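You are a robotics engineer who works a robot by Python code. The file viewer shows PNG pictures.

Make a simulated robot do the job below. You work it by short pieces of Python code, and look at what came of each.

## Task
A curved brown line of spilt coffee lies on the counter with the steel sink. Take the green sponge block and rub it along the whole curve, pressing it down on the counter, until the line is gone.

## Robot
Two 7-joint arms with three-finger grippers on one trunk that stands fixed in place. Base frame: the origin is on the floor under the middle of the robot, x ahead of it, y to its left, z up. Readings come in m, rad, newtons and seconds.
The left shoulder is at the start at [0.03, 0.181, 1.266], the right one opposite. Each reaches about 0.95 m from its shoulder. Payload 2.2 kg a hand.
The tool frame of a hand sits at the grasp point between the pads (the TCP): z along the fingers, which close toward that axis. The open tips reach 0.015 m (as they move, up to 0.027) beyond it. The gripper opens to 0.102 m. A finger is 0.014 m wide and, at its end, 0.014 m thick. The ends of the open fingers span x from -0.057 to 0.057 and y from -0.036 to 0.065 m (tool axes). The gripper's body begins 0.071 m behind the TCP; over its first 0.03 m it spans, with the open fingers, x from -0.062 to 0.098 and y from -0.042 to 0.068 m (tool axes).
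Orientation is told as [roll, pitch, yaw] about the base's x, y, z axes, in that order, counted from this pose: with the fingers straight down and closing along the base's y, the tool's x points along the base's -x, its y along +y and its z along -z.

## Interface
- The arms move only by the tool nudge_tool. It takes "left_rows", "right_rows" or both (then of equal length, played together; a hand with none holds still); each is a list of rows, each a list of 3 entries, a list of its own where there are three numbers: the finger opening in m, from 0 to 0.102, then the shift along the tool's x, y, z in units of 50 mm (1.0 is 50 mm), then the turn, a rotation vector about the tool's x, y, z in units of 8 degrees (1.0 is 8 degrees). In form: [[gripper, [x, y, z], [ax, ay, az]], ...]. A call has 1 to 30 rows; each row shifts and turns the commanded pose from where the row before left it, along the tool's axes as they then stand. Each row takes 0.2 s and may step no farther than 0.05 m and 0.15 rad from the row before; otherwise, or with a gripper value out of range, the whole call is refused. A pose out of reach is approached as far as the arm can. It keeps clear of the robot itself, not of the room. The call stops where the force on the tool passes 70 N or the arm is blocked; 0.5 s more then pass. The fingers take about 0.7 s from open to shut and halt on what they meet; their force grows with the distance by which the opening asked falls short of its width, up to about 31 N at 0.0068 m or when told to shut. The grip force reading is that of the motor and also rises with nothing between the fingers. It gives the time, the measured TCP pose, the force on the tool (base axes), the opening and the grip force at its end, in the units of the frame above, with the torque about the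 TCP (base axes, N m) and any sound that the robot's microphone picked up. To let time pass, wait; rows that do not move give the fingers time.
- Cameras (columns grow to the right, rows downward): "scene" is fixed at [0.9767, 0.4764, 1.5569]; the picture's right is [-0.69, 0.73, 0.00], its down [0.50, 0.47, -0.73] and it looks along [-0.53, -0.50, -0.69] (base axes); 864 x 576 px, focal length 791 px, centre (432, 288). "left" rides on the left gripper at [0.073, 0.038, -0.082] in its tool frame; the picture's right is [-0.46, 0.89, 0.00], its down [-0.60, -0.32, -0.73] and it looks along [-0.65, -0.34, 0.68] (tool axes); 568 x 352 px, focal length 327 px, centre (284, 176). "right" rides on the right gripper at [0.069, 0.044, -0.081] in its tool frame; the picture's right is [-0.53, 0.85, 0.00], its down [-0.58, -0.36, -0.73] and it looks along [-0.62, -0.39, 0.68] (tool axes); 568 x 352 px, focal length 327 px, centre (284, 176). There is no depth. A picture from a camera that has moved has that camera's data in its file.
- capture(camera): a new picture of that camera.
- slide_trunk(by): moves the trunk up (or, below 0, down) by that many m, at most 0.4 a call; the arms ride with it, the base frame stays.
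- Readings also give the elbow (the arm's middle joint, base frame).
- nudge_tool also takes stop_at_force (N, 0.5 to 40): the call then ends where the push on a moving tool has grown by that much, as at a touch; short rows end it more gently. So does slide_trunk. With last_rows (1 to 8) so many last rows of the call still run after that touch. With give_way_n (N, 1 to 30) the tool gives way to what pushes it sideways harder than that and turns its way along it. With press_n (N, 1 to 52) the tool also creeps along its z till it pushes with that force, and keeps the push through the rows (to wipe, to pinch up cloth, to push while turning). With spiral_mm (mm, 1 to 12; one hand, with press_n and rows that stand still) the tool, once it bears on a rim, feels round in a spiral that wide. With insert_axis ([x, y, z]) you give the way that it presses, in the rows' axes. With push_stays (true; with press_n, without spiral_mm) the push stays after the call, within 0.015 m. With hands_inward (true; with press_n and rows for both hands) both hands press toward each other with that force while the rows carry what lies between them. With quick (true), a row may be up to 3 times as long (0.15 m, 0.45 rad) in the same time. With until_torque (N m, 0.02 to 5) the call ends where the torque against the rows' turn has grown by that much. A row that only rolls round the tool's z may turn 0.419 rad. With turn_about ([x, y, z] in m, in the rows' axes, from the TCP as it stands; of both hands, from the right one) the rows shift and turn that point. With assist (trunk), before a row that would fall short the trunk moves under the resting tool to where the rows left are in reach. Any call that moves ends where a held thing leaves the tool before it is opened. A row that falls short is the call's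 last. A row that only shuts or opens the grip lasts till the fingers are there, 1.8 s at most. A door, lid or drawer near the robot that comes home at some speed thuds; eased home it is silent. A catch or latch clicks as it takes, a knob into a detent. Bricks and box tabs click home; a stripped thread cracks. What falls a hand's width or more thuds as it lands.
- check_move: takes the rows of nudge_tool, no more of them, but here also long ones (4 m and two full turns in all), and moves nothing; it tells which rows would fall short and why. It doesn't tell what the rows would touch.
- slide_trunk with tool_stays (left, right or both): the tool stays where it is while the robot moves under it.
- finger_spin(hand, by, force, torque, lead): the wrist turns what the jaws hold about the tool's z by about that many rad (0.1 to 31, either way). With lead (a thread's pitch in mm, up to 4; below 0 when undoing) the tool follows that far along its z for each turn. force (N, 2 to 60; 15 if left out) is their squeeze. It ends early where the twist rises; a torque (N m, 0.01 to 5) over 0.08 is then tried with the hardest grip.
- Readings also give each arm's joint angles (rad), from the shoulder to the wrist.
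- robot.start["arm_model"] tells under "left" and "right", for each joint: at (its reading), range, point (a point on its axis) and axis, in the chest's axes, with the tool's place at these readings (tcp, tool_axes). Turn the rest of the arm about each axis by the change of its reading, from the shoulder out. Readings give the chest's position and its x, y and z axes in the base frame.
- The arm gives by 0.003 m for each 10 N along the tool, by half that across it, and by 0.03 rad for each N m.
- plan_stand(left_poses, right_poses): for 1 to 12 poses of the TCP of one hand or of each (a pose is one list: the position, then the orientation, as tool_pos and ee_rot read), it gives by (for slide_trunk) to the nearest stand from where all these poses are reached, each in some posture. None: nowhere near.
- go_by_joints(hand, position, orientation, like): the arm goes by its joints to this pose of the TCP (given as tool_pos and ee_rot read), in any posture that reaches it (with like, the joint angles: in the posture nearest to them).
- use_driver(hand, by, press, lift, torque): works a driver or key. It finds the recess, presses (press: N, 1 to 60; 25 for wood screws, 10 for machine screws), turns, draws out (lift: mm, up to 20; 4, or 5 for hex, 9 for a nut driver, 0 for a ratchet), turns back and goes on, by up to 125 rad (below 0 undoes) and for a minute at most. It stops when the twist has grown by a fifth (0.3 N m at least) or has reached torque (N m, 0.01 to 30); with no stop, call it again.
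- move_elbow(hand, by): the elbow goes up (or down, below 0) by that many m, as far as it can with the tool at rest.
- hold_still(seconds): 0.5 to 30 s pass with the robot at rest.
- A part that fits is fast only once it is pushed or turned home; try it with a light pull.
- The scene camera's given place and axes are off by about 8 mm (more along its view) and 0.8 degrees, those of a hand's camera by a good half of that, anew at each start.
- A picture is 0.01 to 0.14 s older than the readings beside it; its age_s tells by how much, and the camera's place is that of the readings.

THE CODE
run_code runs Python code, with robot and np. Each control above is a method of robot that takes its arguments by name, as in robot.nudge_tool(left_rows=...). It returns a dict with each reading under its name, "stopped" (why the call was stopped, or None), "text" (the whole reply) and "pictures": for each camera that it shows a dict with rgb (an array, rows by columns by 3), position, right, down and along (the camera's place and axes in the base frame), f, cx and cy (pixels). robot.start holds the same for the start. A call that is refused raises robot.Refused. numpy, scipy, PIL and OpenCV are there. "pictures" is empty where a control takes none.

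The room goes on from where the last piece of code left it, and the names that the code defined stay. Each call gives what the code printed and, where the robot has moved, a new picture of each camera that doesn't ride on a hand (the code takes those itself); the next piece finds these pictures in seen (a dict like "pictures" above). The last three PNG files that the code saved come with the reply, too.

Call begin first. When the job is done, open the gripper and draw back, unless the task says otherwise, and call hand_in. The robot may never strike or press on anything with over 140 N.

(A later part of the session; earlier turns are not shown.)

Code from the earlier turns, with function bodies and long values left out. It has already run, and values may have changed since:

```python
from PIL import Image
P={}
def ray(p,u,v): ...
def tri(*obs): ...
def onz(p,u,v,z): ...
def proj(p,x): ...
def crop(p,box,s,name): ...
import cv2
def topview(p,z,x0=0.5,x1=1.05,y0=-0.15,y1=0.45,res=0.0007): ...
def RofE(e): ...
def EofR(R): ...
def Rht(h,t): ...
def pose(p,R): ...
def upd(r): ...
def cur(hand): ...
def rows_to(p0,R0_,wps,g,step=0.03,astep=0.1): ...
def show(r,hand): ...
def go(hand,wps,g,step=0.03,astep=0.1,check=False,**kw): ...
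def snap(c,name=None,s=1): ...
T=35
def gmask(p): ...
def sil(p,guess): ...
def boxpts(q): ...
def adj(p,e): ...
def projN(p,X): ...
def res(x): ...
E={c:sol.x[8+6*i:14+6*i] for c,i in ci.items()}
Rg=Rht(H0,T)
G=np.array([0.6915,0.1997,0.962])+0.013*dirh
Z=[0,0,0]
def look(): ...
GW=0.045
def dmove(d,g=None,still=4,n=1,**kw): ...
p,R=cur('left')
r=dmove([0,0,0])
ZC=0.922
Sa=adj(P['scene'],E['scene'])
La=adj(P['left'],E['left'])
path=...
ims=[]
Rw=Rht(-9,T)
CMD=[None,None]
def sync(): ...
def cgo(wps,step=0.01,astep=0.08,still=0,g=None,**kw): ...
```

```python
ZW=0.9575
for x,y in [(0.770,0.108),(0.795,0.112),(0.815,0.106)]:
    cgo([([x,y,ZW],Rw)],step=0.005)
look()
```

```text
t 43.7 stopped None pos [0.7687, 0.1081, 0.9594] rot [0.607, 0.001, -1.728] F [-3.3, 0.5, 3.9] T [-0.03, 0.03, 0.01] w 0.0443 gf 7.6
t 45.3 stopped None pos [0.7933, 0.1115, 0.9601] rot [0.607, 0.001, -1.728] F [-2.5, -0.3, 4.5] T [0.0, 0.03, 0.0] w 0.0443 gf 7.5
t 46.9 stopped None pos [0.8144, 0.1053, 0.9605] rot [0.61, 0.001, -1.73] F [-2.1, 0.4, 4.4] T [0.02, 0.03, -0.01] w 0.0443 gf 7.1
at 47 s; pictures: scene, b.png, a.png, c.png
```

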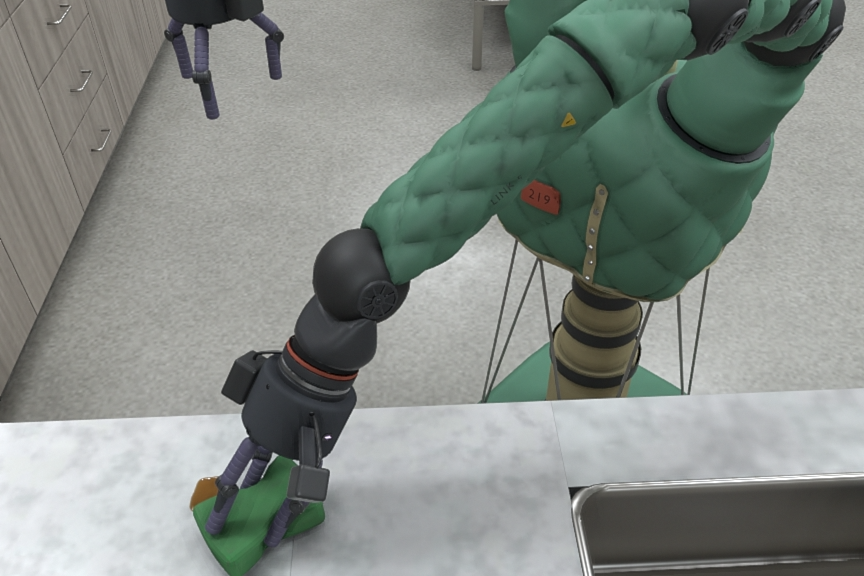

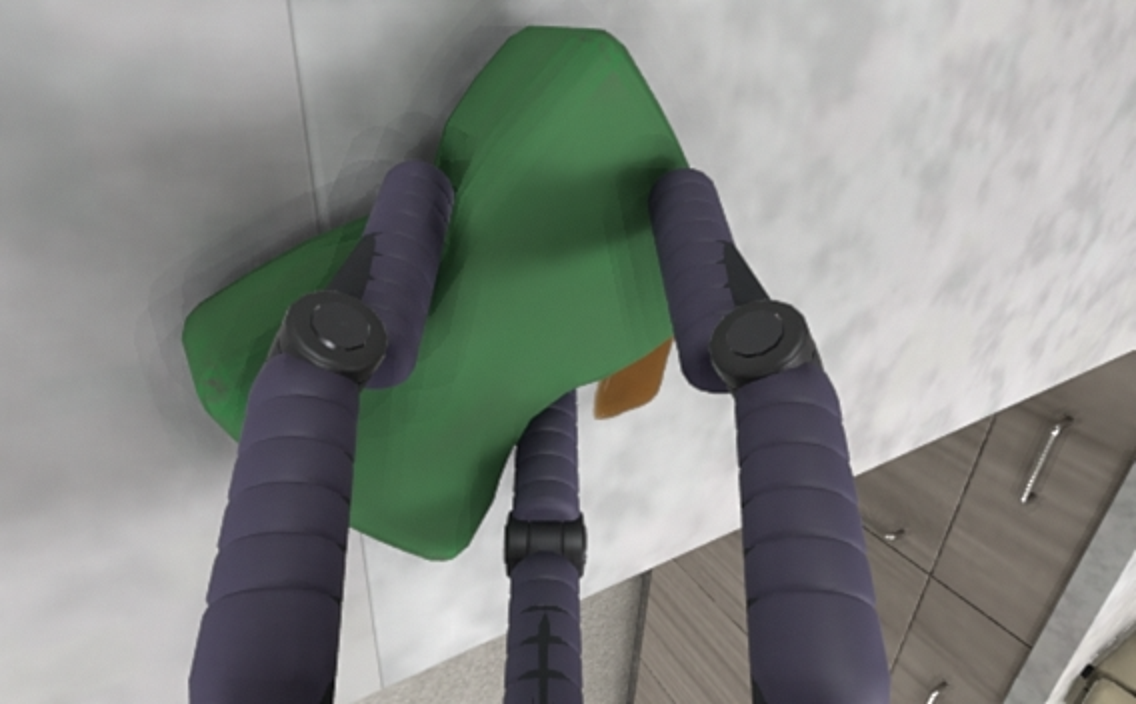

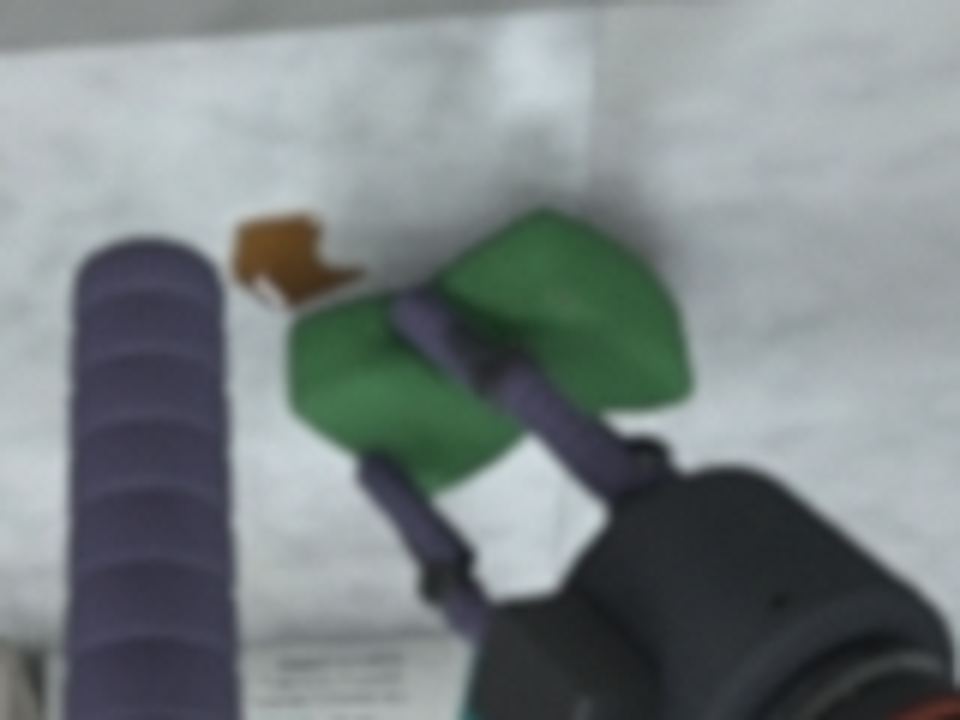

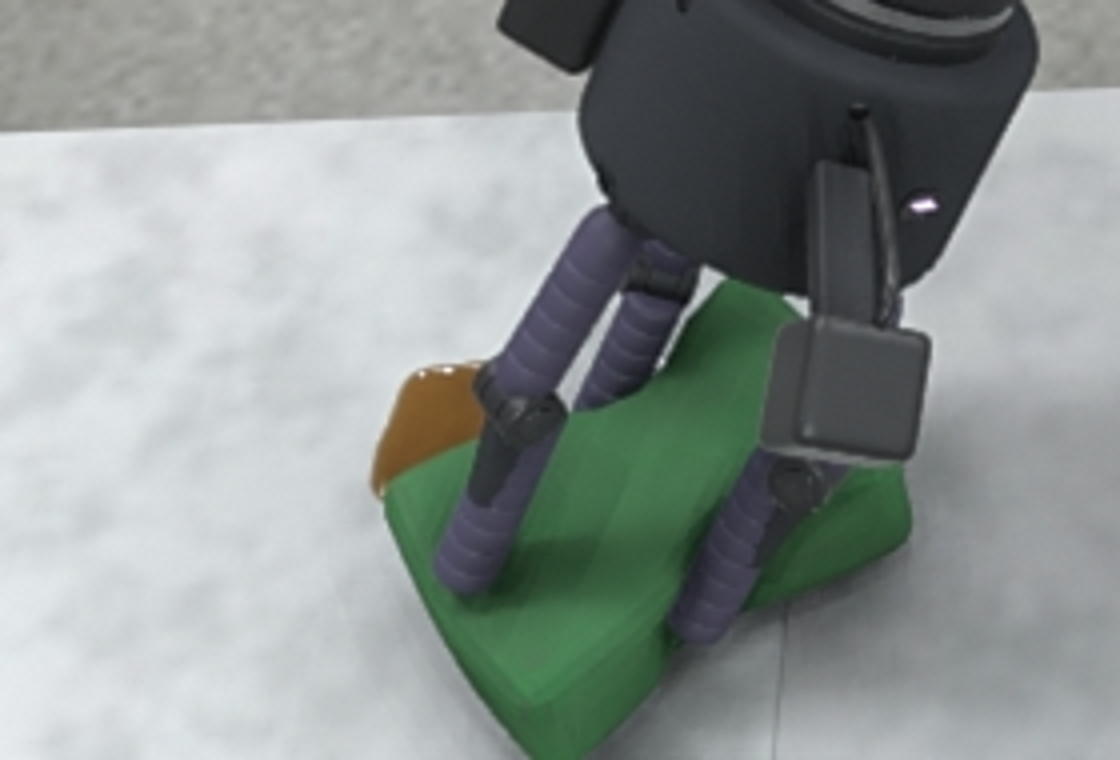

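```python
ZW=0.9568
for x,y in [(0.826,0.090),(0.830,0.070),(0.827,0.052),(0.814,0.038),(0.803,0.030)]:
    cgo([([x,y,ZW],Rw)],step=0.005)
look()
```

```text
t 48.3 stopped None pos [0.8252, 0.0901, 0.96] rot [0.608, 0.002, -1.728] F [-1.3, 1.9, 4.4] T [0.03, 0.04, 0.02] w 0.0443 gf 7.4
t 49.8 stopped None pos [0.8304, 0.0716, 0.9595] rot [0.61, 0.003, -1.726] F [0.1, 2.0, 4.4] T [0.11, -0.02, -0.04] w 0.0443 gf 6.9
t 51.0 stopped None pos [0.8273, 0.0535, 0.9611] rot [0.611, 0.004, -1.726] F [0.8, 3.0, 4.8] T [0.1, -0.02, -0.01] w 0.0443 gf 6.9
t 52.4 stopped None pos [0.8156, 0.0374, 0.9602] rot [0.611, 0.004, -1.728] F [1.5, 2.1, 4.2] T [0.08, -0.04, 0.0] w 0.0443 gf 7.1
t 53.5 stopped None pos [0.8044, 0.0304, 0.9607] rot [0.615, 0.002, -1.728] F [2.6, 0.9, 3.6] T [0.08, -0.07, -0.01] w 0.044 gf 6.8
at 53 s; pictures: scene, b.png, a.png, c.png
```

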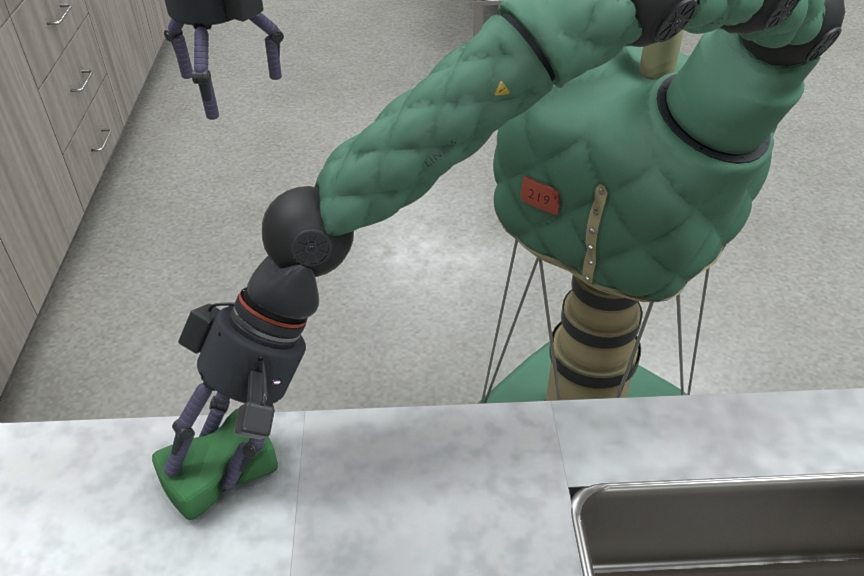

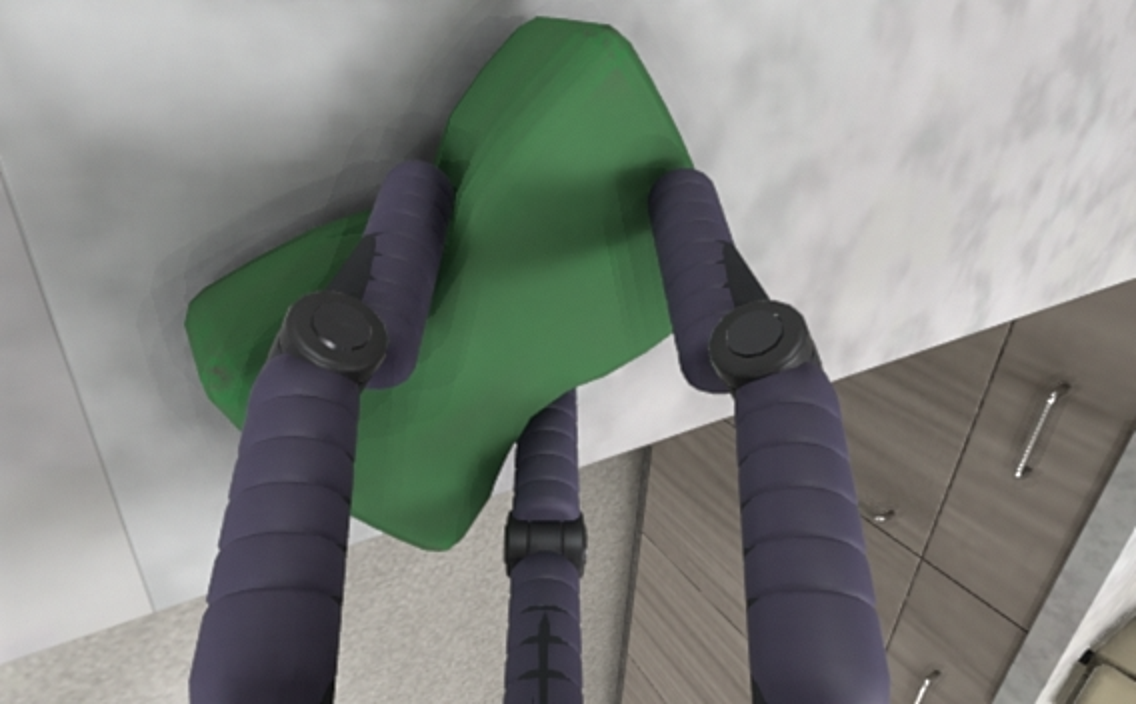

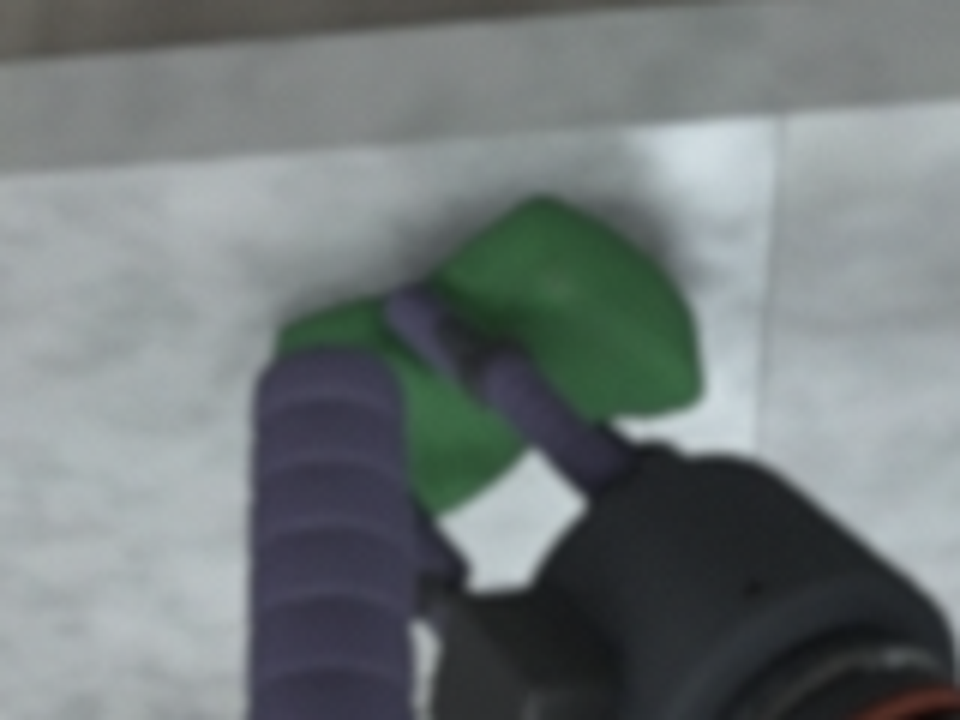

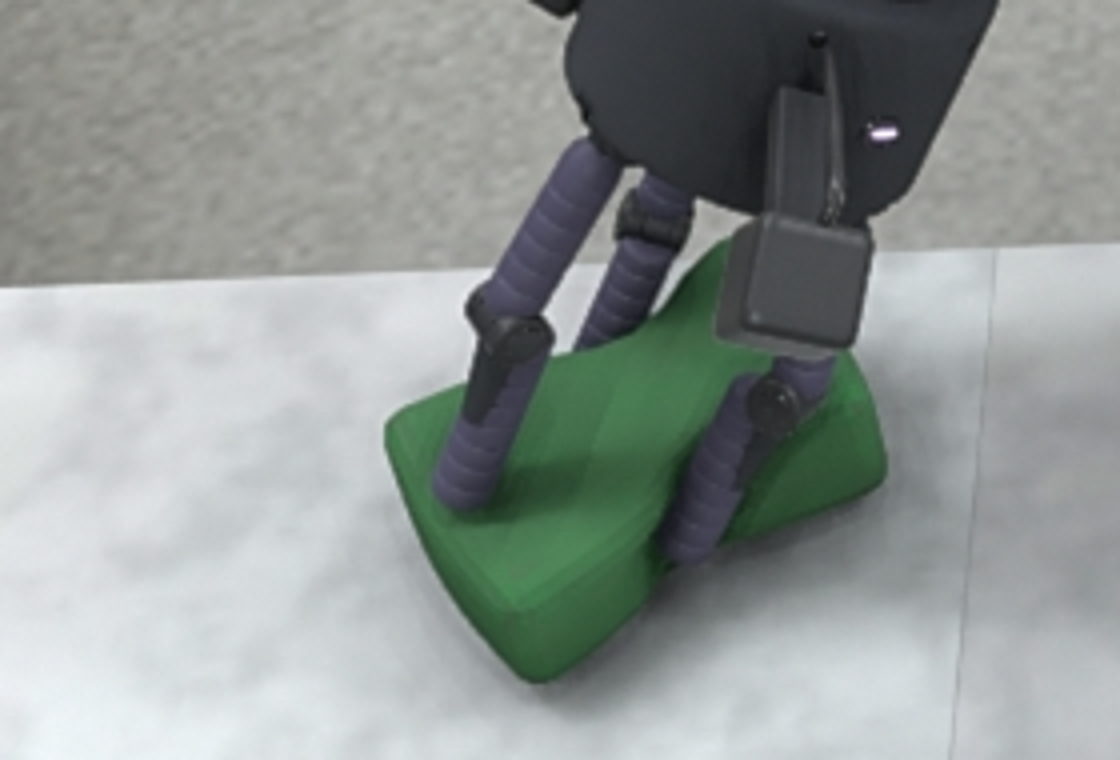

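```python
ZW=0.956
for x,y in [(0.814,0.038),(0.827,0.052),(0.830,0.070),(0.826,0.090),(0.815,0.108),(0.795,0.114),(0.770,0.110),(0.742,0.104)]:
    cgo([([x,y,ZW],Rw)],step=0.005)
cgo([([0.742,0.104,0.99],Rw)],step=0.008)
sync()
cgo([([G[0]-0.003,G[1]+0.002,0.99],Rg)],step=0.015)
P['l']=snap('left','b.png',2);P['s']=snap('scene');crop(P['s'],(120,400,400,576),4,'c.png')
P['r']=snap('right');crop(P['r'],(270,180,430,280),6,'a.png')
```

```text
t 54.4 stopped None pos [0.8136, 0.0345, 0.96] rot [0.609, 0.0, -1.729] F [-2.2, -1.4, 5.9] T [-0.1, 0.05, -0.01] w 0.0444 gf 7.4
t 55.7 stopped None pos [0.8273, 0.0499, 0.9588] rot [0.609, 0.0, -1.729] F [-1.6, -1.8, 4.7] T [-0.09, 0.04, -0.04] w 0.0444 gf 7.9
t 57.1 stopped None pos [0.8305, 0.0658, 0.9585] rot [0.613, -0.002, -1.729] F [-0.3, -3.3, 4.6] T [-0.08, -0.02, -0.01] w 0.0444 gf 7.2
t 58.7 stopped None pos [0.8268, 0.0874, 0.9595] rot [0.615, -0.003, -1.728] F [0.9, -2.2, 5.1] T [-0.12, -0.07, 0.0] w 0.0444 gf 6.9
t 60.2 stopped None pos [0.8165, 0.1064, 0.9601] rot [0.616, -0.003, -1.73] F [0.9, -2.8, 6.1] T [-0.08, -0.03, 0.01] w 0.0441 gf 6.3
t 61.6 stopped None pos [0.7967, 0.113, 0.9601] rot [0.616, -0.001, -1.728] F [2.1, -0.7, 4.8] T [-0.04, -0.08, -0.01] w 0.0441 gf 5.9
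t 63.2 stopped None pos [0.7718, 0.1099, 0.9586] rot [0.615, 0.002, -1.728] F [1.9, 0.1, 4.9] T [0.01, -0.11, 0.05] w 0.0441 gf 6.9
t 65.0 stopped None pos [0.7447, 0.1039, 0.9596] rot [0.613, 0.002, -1.728] F [2.1, 0.9, 3.9] T [0.0, -0.06, -0.02] w 0.0441 gf 5.8
t 67.4 stopped None pos [0.7425, 0.1064, 0.9922] rot [0.607, 0.0, -1.728] F [-0.3, -0.3, 0.2] T [-0.02, -0.02, 0.02] w 0.0441 gf 7.0
t 69.3 stopped None pos [0.6992, 0.1928, 0.9878] rot [0.618, -0.006, -2.166] F [0.3, -0.2, 1.2] T [-0.01, 0.0, 0.02] w 0.0441 gf 6.8
at 69 s; pictures: scene, b.png, c.png, a.png
```

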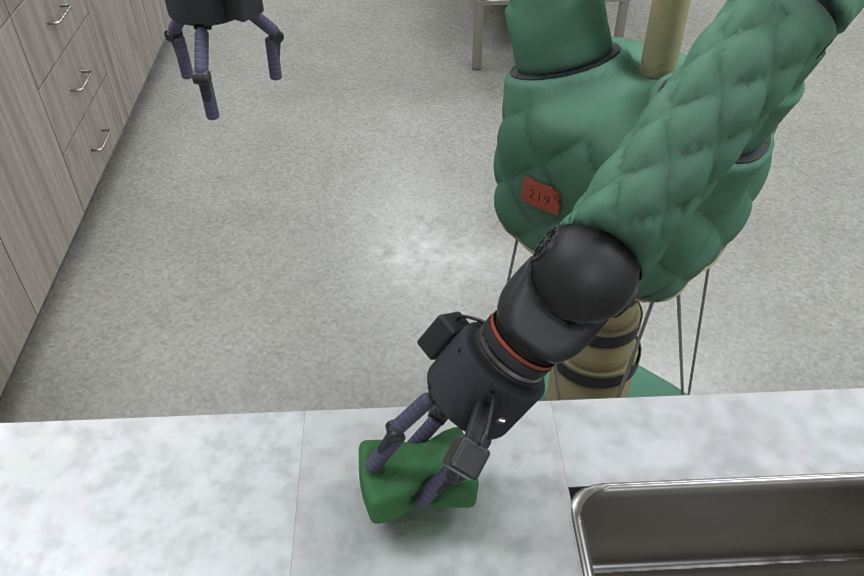

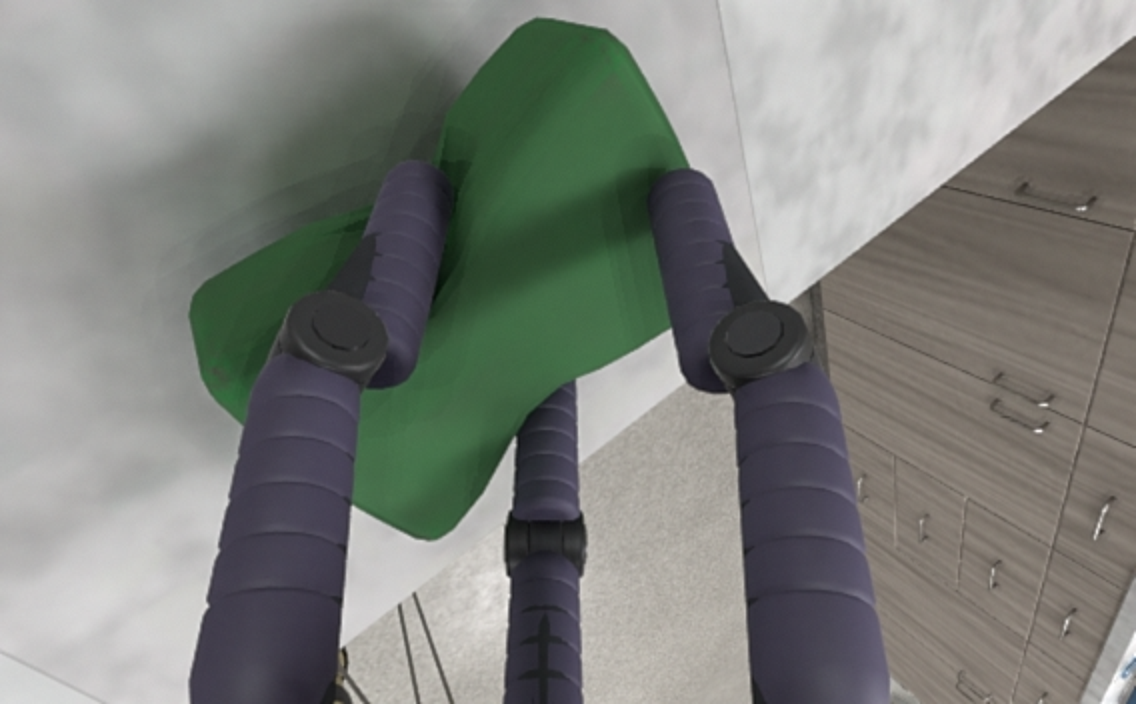

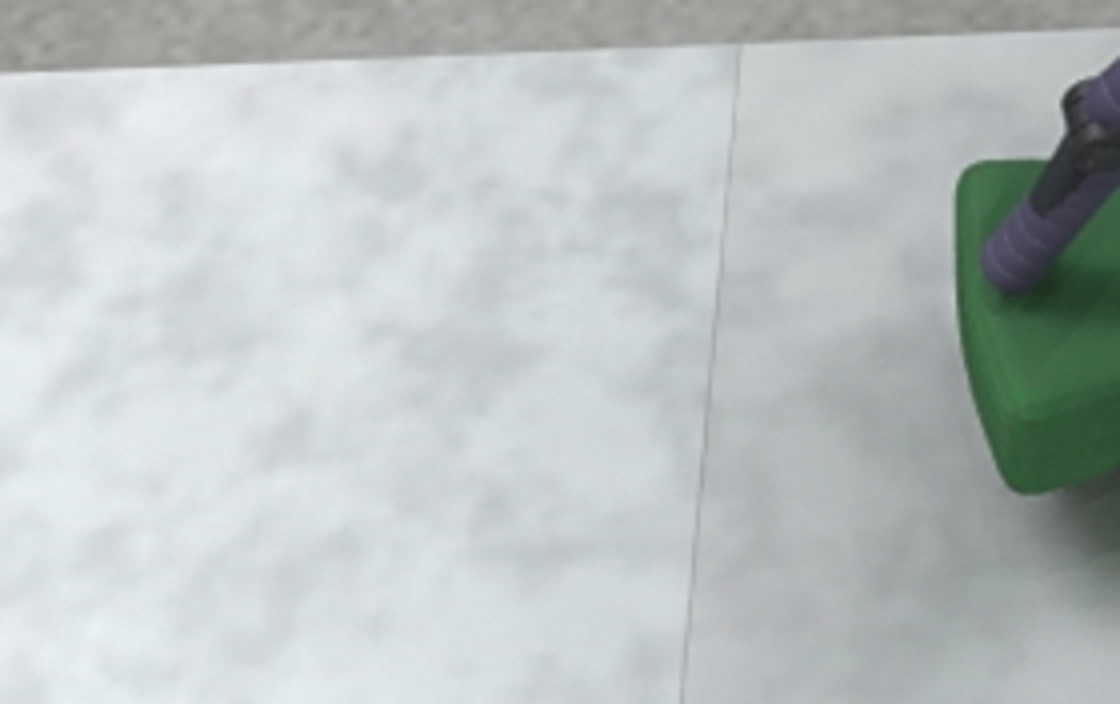

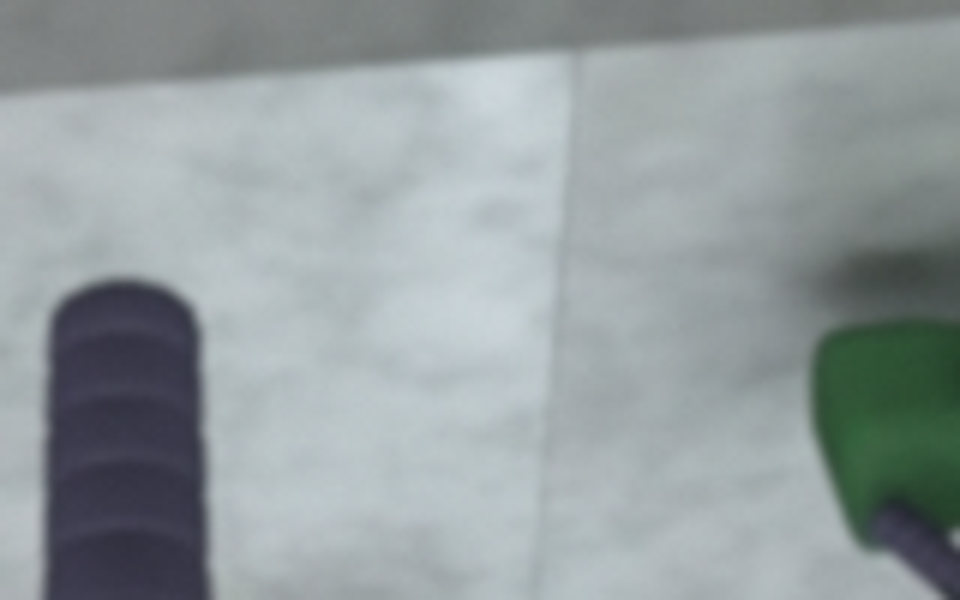

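```python
a0=P['scene']['rgb'].astype(float);a1=np.mean([snap('scene')['rgb'].astype(float) for _ in range(4)],0)
m0=(a0[...,0]-a0[...,2]>40);m0[:440]=0;m0[:,340:]=0
ring=cv2.dilate(m0.astype('u1'),np.ones((31,31))).astype(bool)&~cv2.dilate(m0.astype('u1'),np.ones((7,7))).astype(bool)
rb=cv2.GaussianBlur(a1[...,0]-a1[...,2],(0,0),1)
print('R-B in old spill mean/max',rb[m0].mean(),rb[m0].max(),'around',rb[ring].mean(),rb[ring].max())
Image.fromarray(np.clip(128+10*rb[420:576,120:360],0,255).astype('u1')).resize((960,624)).save('a.png')
sync()
cgo([([G[0],G[1],0.9635],Rg)],step=0.003,still=3)
for g in [0.055,0.065,0.075,0.085,0.1]:
    r=upd(robot.nudge_tool(left_rows=[[g,Z,Z]]*2))
show(r,'left')
P['l']=snap('left','b.png',2)
```

```text
R-B in old spill mean/max -7.765757137993965 -5.0978680137745505 around -7.5697883099210515 -3.7832554226588666
t 72.0 stopped None pos [0.7024, 0.1947, 0.9648] rot [0.603, 0.006, -2.172] F [0.0, -0.6, 1.7] T [0.01, 0.02, 0.02] w 0.0441 gf 6.6
   mean [0.12, -0.2, 0.55]
t 77.1 stopped None pos [0.7028, 0.1923, 0.9641] rot [0.605, 0.006, -2.172] F [0.7, -0.5, 0.3] T [0.0, -0.04, -0.01] w 0.098 gf 0.0
at 77 s; pictures: scene, a.png, b.png
```

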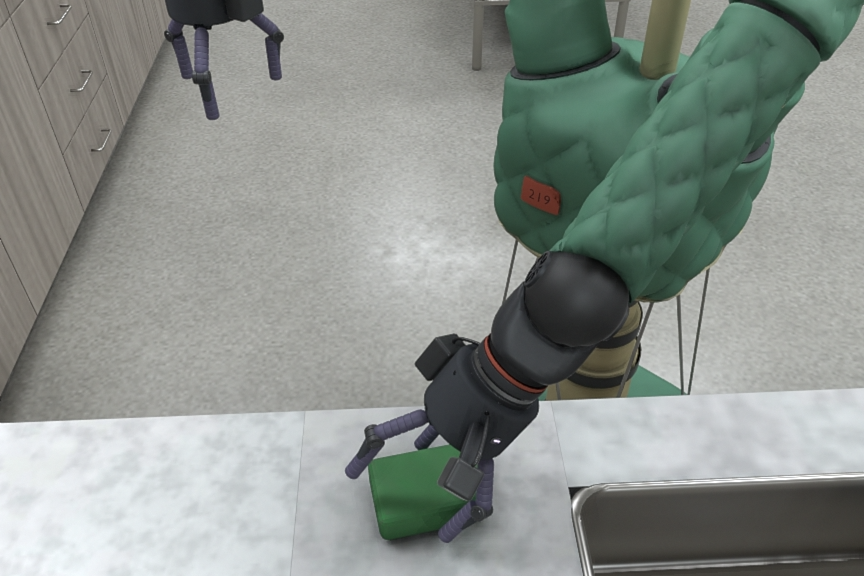

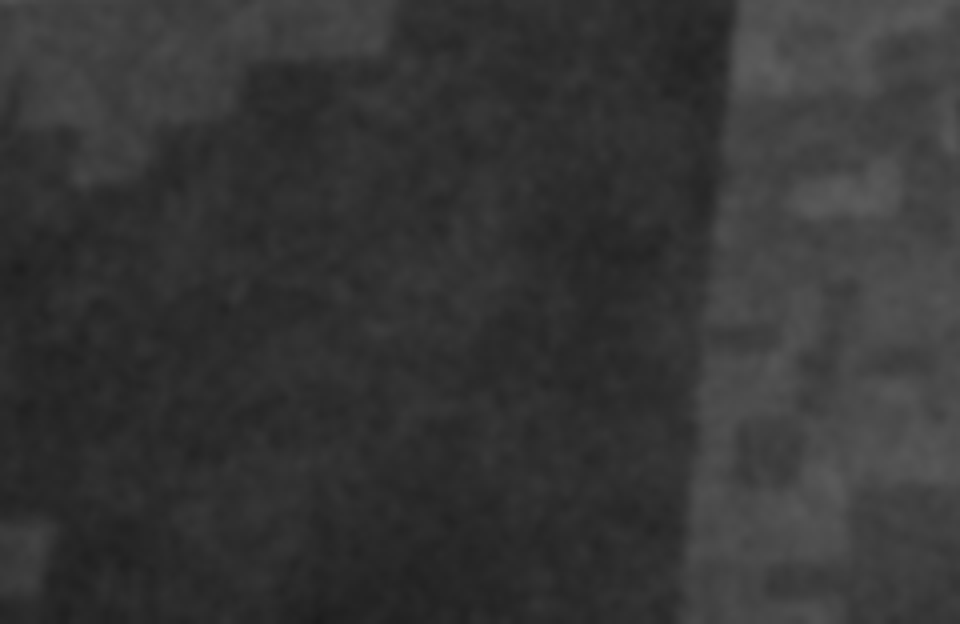

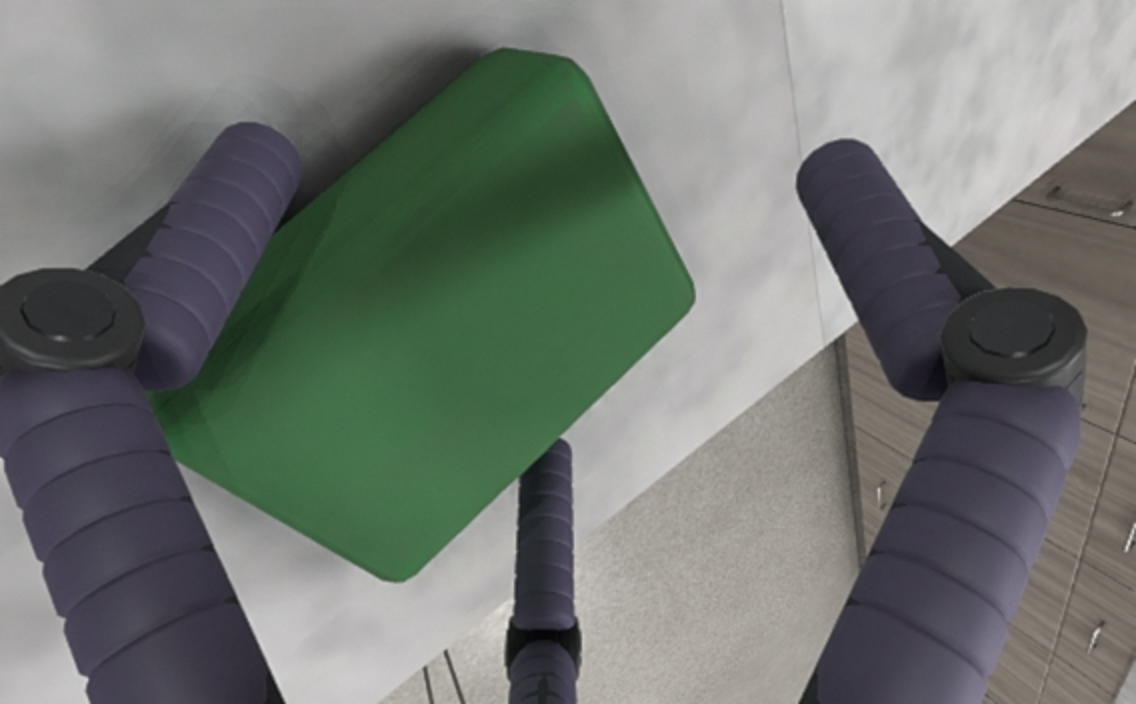

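```python
p,R=cur('left')
go('left',[(p+[0,0,0.06],Rg)],0.1,step=0.012)
go('left',[([0.61,0.36,1.12],RofE([0,0,0]))],0.1,astep=0.12)
P['l']=snap('left','b.png',2);P['r']=snap('right','a.png',2)
```

```text
t 78.5 stopped None pos [0.7011, 0.1936, 1.0229] rot [0.612, -0.005, -2.171] F [0.1, 1.0, 0.5] T [0.01, 0.01, 0.0] w 0.098 gf 0.0
t 82.9 stopped None pos [0.6111, 0.359, 1.1216] rot [0.008, -0.004, 0.0] F [0.3, 0.1, -0.6] T [-0.03, 0.0, -0.02] w 0.098 gf 0.1
at 83 s; pictures: scene, b.png, a.png
```

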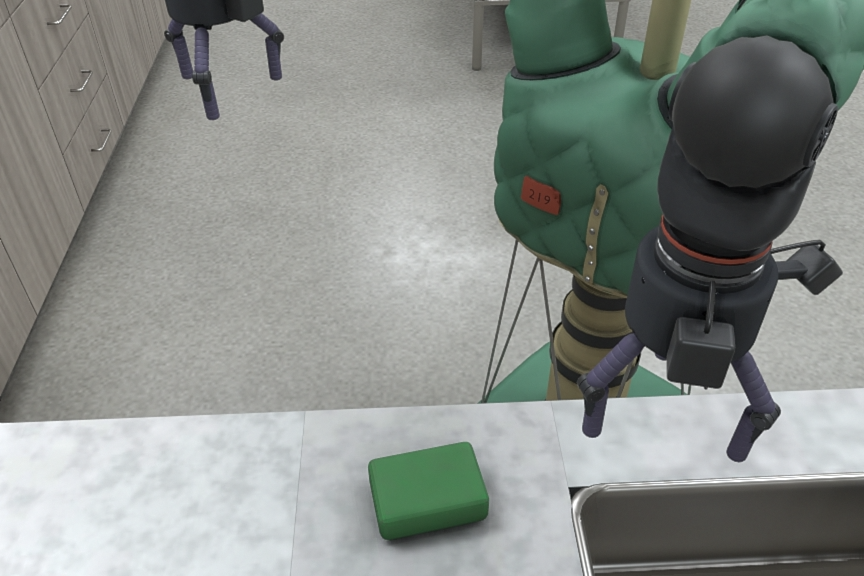

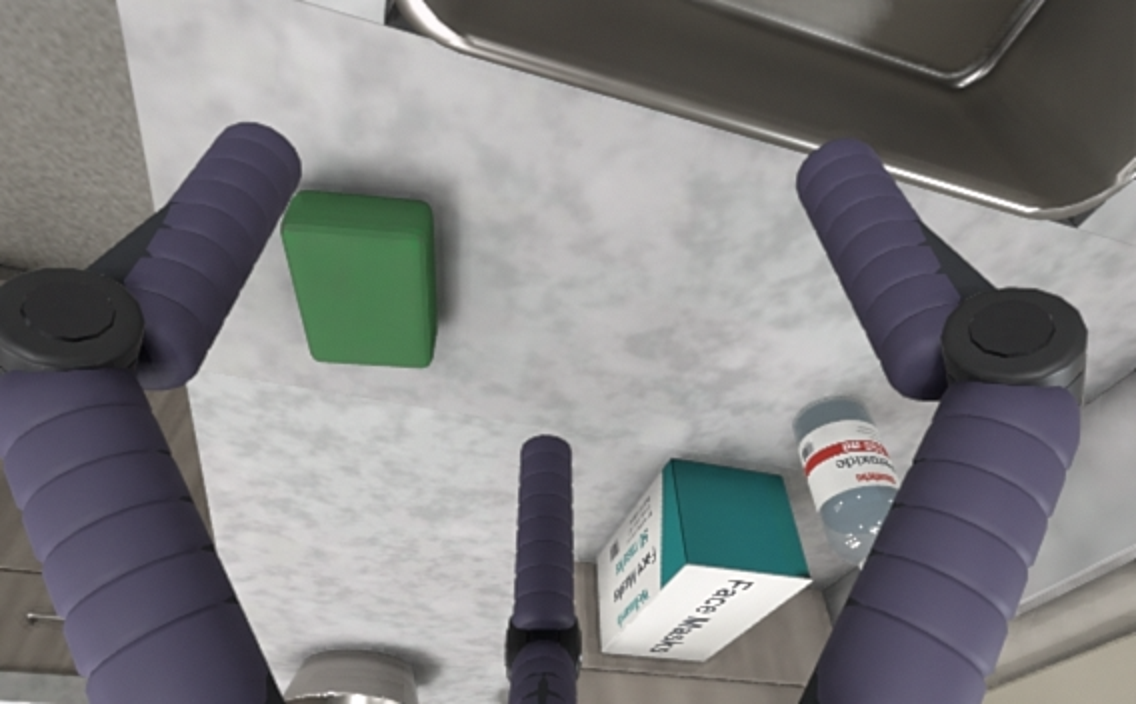

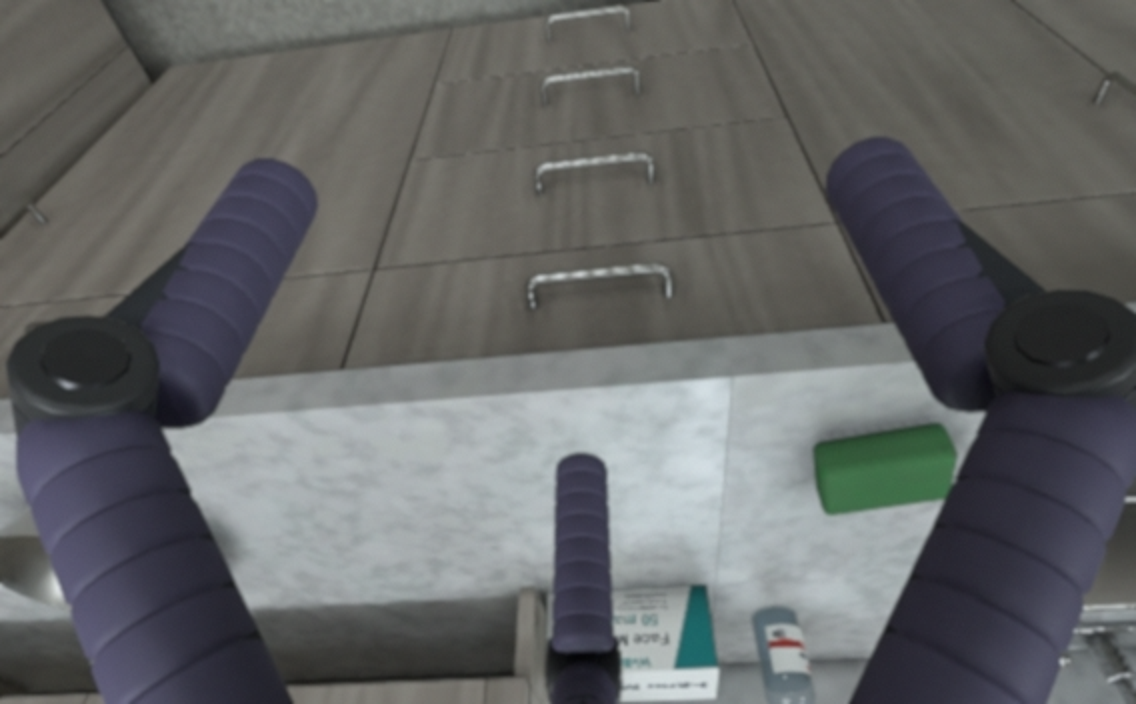

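Request:
hand_in()

```text
Handed in.
```

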